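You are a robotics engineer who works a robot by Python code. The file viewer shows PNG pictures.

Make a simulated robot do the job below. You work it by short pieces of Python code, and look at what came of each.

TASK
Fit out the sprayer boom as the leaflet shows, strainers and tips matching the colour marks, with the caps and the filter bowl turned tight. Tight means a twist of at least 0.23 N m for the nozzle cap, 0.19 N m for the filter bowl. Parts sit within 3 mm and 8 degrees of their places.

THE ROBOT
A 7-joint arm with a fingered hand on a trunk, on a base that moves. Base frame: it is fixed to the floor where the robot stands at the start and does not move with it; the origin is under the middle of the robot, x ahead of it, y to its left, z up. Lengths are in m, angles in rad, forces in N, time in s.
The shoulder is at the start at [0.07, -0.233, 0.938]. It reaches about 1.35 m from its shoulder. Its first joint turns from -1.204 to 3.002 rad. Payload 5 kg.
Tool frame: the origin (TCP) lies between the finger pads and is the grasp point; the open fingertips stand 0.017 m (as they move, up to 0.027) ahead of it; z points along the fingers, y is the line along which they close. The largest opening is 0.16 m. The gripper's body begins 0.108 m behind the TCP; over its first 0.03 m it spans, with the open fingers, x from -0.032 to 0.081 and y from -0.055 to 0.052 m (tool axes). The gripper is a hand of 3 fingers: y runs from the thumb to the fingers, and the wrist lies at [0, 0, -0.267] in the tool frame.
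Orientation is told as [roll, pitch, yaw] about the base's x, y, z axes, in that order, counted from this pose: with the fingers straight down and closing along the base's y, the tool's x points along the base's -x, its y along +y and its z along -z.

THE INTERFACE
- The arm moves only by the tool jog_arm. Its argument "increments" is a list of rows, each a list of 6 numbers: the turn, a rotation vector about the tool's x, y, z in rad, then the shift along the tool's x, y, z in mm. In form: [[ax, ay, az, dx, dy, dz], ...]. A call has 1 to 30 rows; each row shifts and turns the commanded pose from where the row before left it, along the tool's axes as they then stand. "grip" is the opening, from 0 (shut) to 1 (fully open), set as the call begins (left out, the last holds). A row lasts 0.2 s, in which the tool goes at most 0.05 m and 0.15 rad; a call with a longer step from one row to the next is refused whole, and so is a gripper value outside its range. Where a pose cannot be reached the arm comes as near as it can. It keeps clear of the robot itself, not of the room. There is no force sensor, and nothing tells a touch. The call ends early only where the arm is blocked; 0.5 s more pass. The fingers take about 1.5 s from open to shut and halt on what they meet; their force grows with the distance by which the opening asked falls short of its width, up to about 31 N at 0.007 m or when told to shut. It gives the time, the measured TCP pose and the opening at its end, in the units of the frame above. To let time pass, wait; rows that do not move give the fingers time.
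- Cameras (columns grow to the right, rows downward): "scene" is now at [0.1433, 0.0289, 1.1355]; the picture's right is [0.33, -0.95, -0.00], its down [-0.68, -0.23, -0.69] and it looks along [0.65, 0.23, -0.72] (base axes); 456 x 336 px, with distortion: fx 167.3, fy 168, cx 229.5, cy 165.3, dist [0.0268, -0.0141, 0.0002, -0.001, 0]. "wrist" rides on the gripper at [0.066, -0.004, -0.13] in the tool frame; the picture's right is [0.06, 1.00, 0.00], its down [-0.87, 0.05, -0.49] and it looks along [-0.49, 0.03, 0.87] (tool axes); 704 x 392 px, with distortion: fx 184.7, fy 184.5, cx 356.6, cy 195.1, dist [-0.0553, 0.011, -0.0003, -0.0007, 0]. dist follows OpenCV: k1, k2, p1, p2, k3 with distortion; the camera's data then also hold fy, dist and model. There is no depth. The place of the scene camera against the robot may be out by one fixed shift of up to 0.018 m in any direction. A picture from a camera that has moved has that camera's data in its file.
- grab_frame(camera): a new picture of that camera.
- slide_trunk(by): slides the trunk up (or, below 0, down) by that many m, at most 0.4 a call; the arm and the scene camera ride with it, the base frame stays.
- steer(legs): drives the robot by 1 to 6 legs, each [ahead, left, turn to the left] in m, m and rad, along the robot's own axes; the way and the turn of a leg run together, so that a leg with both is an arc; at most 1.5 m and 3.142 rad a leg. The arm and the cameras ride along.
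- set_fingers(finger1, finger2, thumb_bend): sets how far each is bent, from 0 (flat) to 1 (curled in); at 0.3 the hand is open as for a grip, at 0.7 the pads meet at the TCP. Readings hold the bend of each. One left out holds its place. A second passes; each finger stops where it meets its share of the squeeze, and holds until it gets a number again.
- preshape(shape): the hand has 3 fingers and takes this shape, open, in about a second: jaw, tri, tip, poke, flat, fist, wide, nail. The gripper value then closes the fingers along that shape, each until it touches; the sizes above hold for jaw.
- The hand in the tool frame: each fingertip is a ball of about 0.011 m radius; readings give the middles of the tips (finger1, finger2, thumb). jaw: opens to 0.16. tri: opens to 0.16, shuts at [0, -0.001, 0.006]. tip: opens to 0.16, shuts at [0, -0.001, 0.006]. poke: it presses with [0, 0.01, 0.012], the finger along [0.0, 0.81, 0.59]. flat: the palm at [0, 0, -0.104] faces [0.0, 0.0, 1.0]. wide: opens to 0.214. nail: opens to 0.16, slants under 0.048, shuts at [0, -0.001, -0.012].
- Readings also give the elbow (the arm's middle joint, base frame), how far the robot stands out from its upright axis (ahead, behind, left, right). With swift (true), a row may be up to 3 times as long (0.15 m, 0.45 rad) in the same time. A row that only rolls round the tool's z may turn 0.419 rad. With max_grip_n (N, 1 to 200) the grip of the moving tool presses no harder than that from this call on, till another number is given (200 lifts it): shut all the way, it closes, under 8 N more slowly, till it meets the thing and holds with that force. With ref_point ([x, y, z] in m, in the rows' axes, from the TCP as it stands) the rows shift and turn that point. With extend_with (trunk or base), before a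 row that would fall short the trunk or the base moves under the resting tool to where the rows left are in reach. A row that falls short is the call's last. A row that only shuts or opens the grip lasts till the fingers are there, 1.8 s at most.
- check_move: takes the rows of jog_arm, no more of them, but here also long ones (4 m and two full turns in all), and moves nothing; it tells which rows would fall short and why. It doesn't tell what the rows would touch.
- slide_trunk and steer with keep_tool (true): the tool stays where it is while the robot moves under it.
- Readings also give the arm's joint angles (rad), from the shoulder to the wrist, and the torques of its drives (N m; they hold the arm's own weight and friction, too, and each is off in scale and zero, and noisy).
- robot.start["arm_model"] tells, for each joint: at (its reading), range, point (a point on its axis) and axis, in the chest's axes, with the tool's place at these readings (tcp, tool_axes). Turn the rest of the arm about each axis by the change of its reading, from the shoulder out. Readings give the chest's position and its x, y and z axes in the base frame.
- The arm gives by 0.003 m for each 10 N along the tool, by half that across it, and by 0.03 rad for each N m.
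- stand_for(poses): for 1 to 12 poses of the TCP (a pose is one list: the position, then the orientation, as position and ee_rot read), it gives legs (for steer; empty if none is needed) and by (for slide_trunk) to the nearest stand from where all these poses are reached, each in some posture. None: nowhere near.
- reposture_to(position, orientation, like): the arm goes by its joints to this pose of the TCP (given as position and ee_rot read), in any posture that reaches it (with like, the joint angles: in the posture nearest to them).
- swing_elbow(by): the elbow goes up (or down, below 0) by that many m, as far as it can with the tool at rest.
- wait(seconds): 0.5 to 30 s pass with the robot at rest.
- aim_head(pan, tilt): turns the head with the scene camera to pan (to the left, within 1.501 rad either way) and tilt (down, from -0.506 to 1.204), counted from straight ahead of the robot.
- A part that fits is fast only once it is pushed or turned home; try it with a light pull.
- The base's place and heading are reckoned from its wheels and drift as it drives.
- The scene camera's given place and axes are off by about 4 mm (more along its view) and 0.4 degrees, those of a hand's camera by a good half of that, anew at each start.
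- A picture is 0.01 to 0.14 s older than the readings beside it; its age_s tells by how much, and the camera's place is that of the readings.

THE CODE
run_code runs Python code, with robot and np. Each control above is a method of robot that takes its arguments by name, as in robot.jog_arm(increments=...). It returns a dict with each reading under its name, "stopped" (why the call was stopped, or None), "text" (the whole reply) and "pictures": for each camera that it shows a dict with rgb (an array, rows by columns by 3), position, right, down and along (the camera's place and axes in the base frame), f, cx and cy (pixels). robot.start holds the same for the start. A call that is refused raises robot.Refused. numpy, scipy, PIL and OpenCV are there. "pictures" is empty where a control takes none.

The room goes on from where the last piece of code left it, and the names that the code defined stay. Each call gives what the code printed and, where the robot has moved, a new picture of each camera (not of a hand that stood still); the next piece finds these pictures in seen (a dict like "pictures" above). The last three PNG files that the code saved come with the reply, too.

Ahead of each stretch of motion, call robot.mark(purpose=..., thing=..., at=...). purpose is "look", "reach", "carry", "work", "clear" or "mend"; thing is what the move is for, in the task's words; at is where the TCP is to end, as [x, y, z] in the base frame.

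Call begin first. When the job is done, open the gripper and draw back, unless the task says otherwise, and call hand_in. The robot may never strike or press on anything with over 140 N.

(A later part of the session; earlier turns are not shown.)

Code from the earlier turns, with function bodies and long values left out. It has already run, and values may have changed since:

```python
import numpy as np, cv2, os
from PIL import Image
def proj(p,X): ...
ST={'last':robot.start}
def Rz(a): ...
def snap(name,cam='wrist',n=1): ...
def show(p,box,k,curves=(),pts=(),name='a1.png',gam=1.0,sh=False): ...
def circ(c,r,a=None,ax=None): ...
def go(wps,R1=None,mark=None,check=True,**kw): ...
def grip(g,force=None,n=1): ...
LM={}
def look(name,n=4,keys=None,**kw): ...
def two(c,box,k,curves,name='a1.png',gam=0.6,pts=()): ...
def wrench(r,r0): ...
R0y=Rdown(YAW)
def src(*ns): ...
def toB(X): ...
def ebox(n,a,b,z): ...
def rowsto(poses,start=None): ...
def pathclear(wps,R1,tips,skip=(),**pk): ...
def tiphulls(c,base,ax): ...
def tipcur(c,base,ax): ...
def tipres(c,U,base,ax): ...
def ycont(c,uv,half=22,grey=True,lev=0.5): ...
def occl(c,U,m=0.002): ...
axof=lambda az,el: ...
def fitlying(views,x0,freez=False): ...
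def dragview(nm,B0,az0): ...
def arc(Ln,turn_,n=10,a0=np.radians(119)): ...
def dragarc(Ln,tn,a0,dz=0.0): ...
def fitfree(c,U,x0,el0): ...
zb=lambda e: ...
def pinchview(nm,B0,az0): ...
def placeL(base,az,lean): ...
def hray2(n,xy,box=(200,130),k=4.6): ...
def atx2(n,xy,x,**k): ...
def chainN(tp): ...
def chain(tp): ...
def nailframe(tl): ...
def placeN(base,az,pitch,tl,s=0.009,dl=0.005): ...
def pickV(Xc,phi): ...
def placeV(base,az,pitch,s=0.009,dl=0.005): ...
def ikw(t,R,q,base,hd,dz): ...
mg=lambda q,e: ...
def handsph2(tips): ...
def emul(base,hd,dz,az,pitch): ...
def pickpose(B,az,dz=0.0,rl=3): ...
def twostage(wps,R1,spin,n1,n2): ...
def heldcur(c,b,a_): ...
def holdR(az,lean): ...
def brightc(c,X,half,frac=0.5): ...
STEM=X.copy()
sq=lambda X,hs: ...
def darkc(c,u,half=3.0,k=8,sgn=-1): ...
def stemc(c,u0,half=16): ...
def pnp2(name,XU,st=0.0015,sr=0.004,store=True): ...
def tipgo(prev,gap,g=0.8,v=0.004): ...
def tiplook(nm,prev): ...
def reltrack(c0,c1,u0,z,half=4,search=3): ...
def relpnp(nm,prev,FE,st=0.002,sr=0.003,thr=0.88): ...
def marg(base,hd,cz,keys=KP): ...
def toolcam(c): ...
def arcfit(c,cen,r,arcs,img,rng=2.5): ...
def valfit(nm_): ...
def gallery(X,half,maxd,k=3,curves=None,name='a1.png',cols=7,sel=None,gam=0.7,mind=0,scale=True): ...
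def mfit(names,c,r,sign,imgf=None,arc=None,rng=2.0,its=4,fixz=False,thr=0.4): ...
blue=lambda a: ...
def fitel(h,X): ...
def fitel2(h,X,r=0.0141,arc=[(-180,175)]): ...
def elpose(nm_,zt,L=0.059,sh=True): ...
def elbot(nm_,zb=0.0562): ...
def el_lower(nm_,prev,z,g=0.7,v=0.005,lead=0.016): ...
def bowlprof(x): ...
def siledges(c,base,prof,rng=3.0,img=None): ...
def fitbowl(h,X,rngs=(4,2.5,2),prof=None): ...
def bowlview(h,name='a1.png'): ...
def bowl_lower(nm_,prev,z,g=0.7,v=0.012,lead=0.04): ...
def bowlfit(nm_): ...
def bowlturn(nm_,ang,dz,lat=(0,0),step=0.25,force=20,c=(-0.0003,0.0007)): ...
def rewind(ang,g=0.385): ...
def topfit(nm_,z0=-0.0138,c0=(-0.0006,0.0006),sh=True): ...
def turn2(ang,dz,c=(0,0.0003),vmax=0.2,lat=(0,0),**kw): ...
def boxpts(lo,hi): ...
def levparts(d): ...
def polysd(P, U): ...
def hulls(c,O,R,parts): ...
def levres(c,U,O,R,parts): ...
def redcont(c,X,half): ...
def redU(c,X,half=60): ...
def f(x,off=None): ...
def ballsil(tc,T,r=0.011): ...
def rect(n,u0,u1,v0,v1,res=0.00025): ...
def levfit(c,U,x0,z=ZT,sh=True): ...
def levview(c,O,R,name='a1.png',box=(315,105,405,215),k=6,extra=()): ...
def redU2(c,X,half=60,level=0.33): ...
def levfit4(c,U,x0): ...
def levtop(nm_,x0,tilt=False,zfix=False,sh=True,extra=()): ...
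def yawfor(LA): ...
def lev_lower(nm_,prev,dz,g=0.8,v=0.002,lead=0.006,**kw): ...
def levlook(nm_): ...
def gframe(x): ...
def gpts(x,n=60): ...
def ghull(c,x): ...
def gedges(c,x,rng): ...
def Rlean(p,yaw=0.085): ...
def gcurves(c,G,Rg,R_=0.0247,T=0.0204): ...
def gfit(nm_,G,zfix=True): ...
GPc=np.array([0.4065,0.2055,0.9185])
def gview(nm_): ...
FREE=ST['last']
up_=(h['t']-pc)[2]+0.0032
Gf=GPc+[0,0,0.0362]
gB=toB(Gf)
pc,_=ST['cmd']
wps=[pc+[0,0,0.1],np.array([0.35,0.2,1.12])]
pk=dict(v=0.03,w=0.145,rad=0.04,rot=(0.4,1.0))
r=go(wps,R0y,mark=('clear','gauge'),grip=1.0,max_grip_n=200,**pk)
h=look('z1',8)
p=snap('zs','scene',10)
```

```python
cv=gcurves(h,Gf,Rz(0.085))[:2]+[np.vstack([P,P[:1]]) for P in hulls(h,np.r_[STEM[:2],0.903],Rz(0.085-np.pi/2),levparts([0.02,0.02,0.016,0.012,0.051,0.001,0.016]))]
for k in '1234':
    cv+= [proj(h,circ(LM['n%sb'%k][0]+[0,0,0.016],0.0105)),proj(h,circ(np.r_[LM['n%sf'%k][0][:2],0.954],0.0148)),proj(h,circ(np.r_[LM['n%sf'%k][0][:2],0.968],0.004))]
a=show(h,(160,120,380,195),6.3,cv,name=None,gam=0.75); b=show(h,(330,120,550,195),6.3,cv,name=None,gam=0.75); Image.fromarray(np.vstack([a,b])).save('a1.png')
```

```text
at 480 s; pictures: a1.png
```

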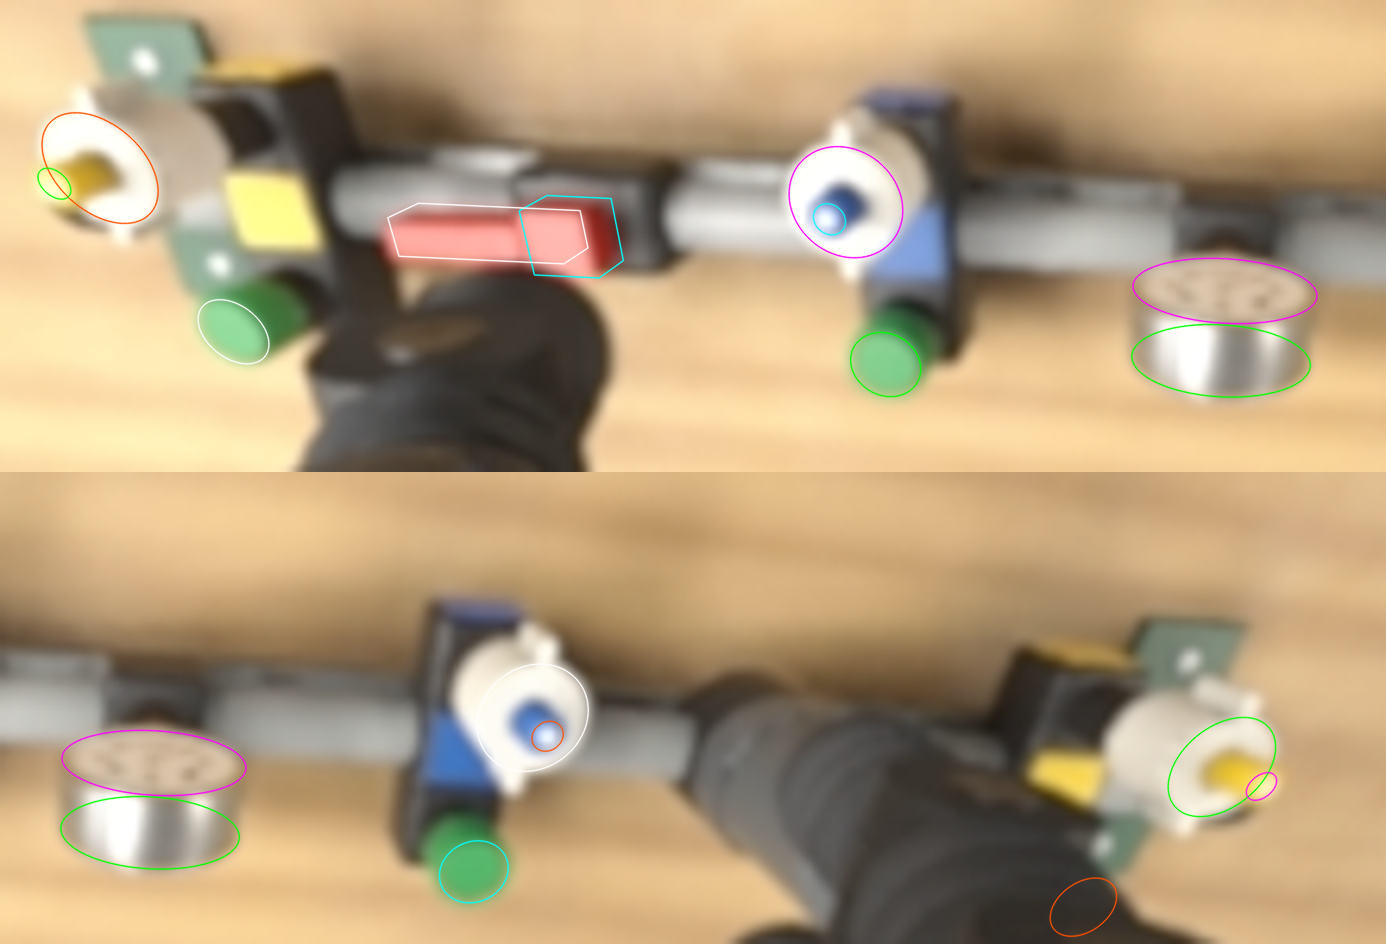

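Request:
hand_in()

```text
Handed in.
```

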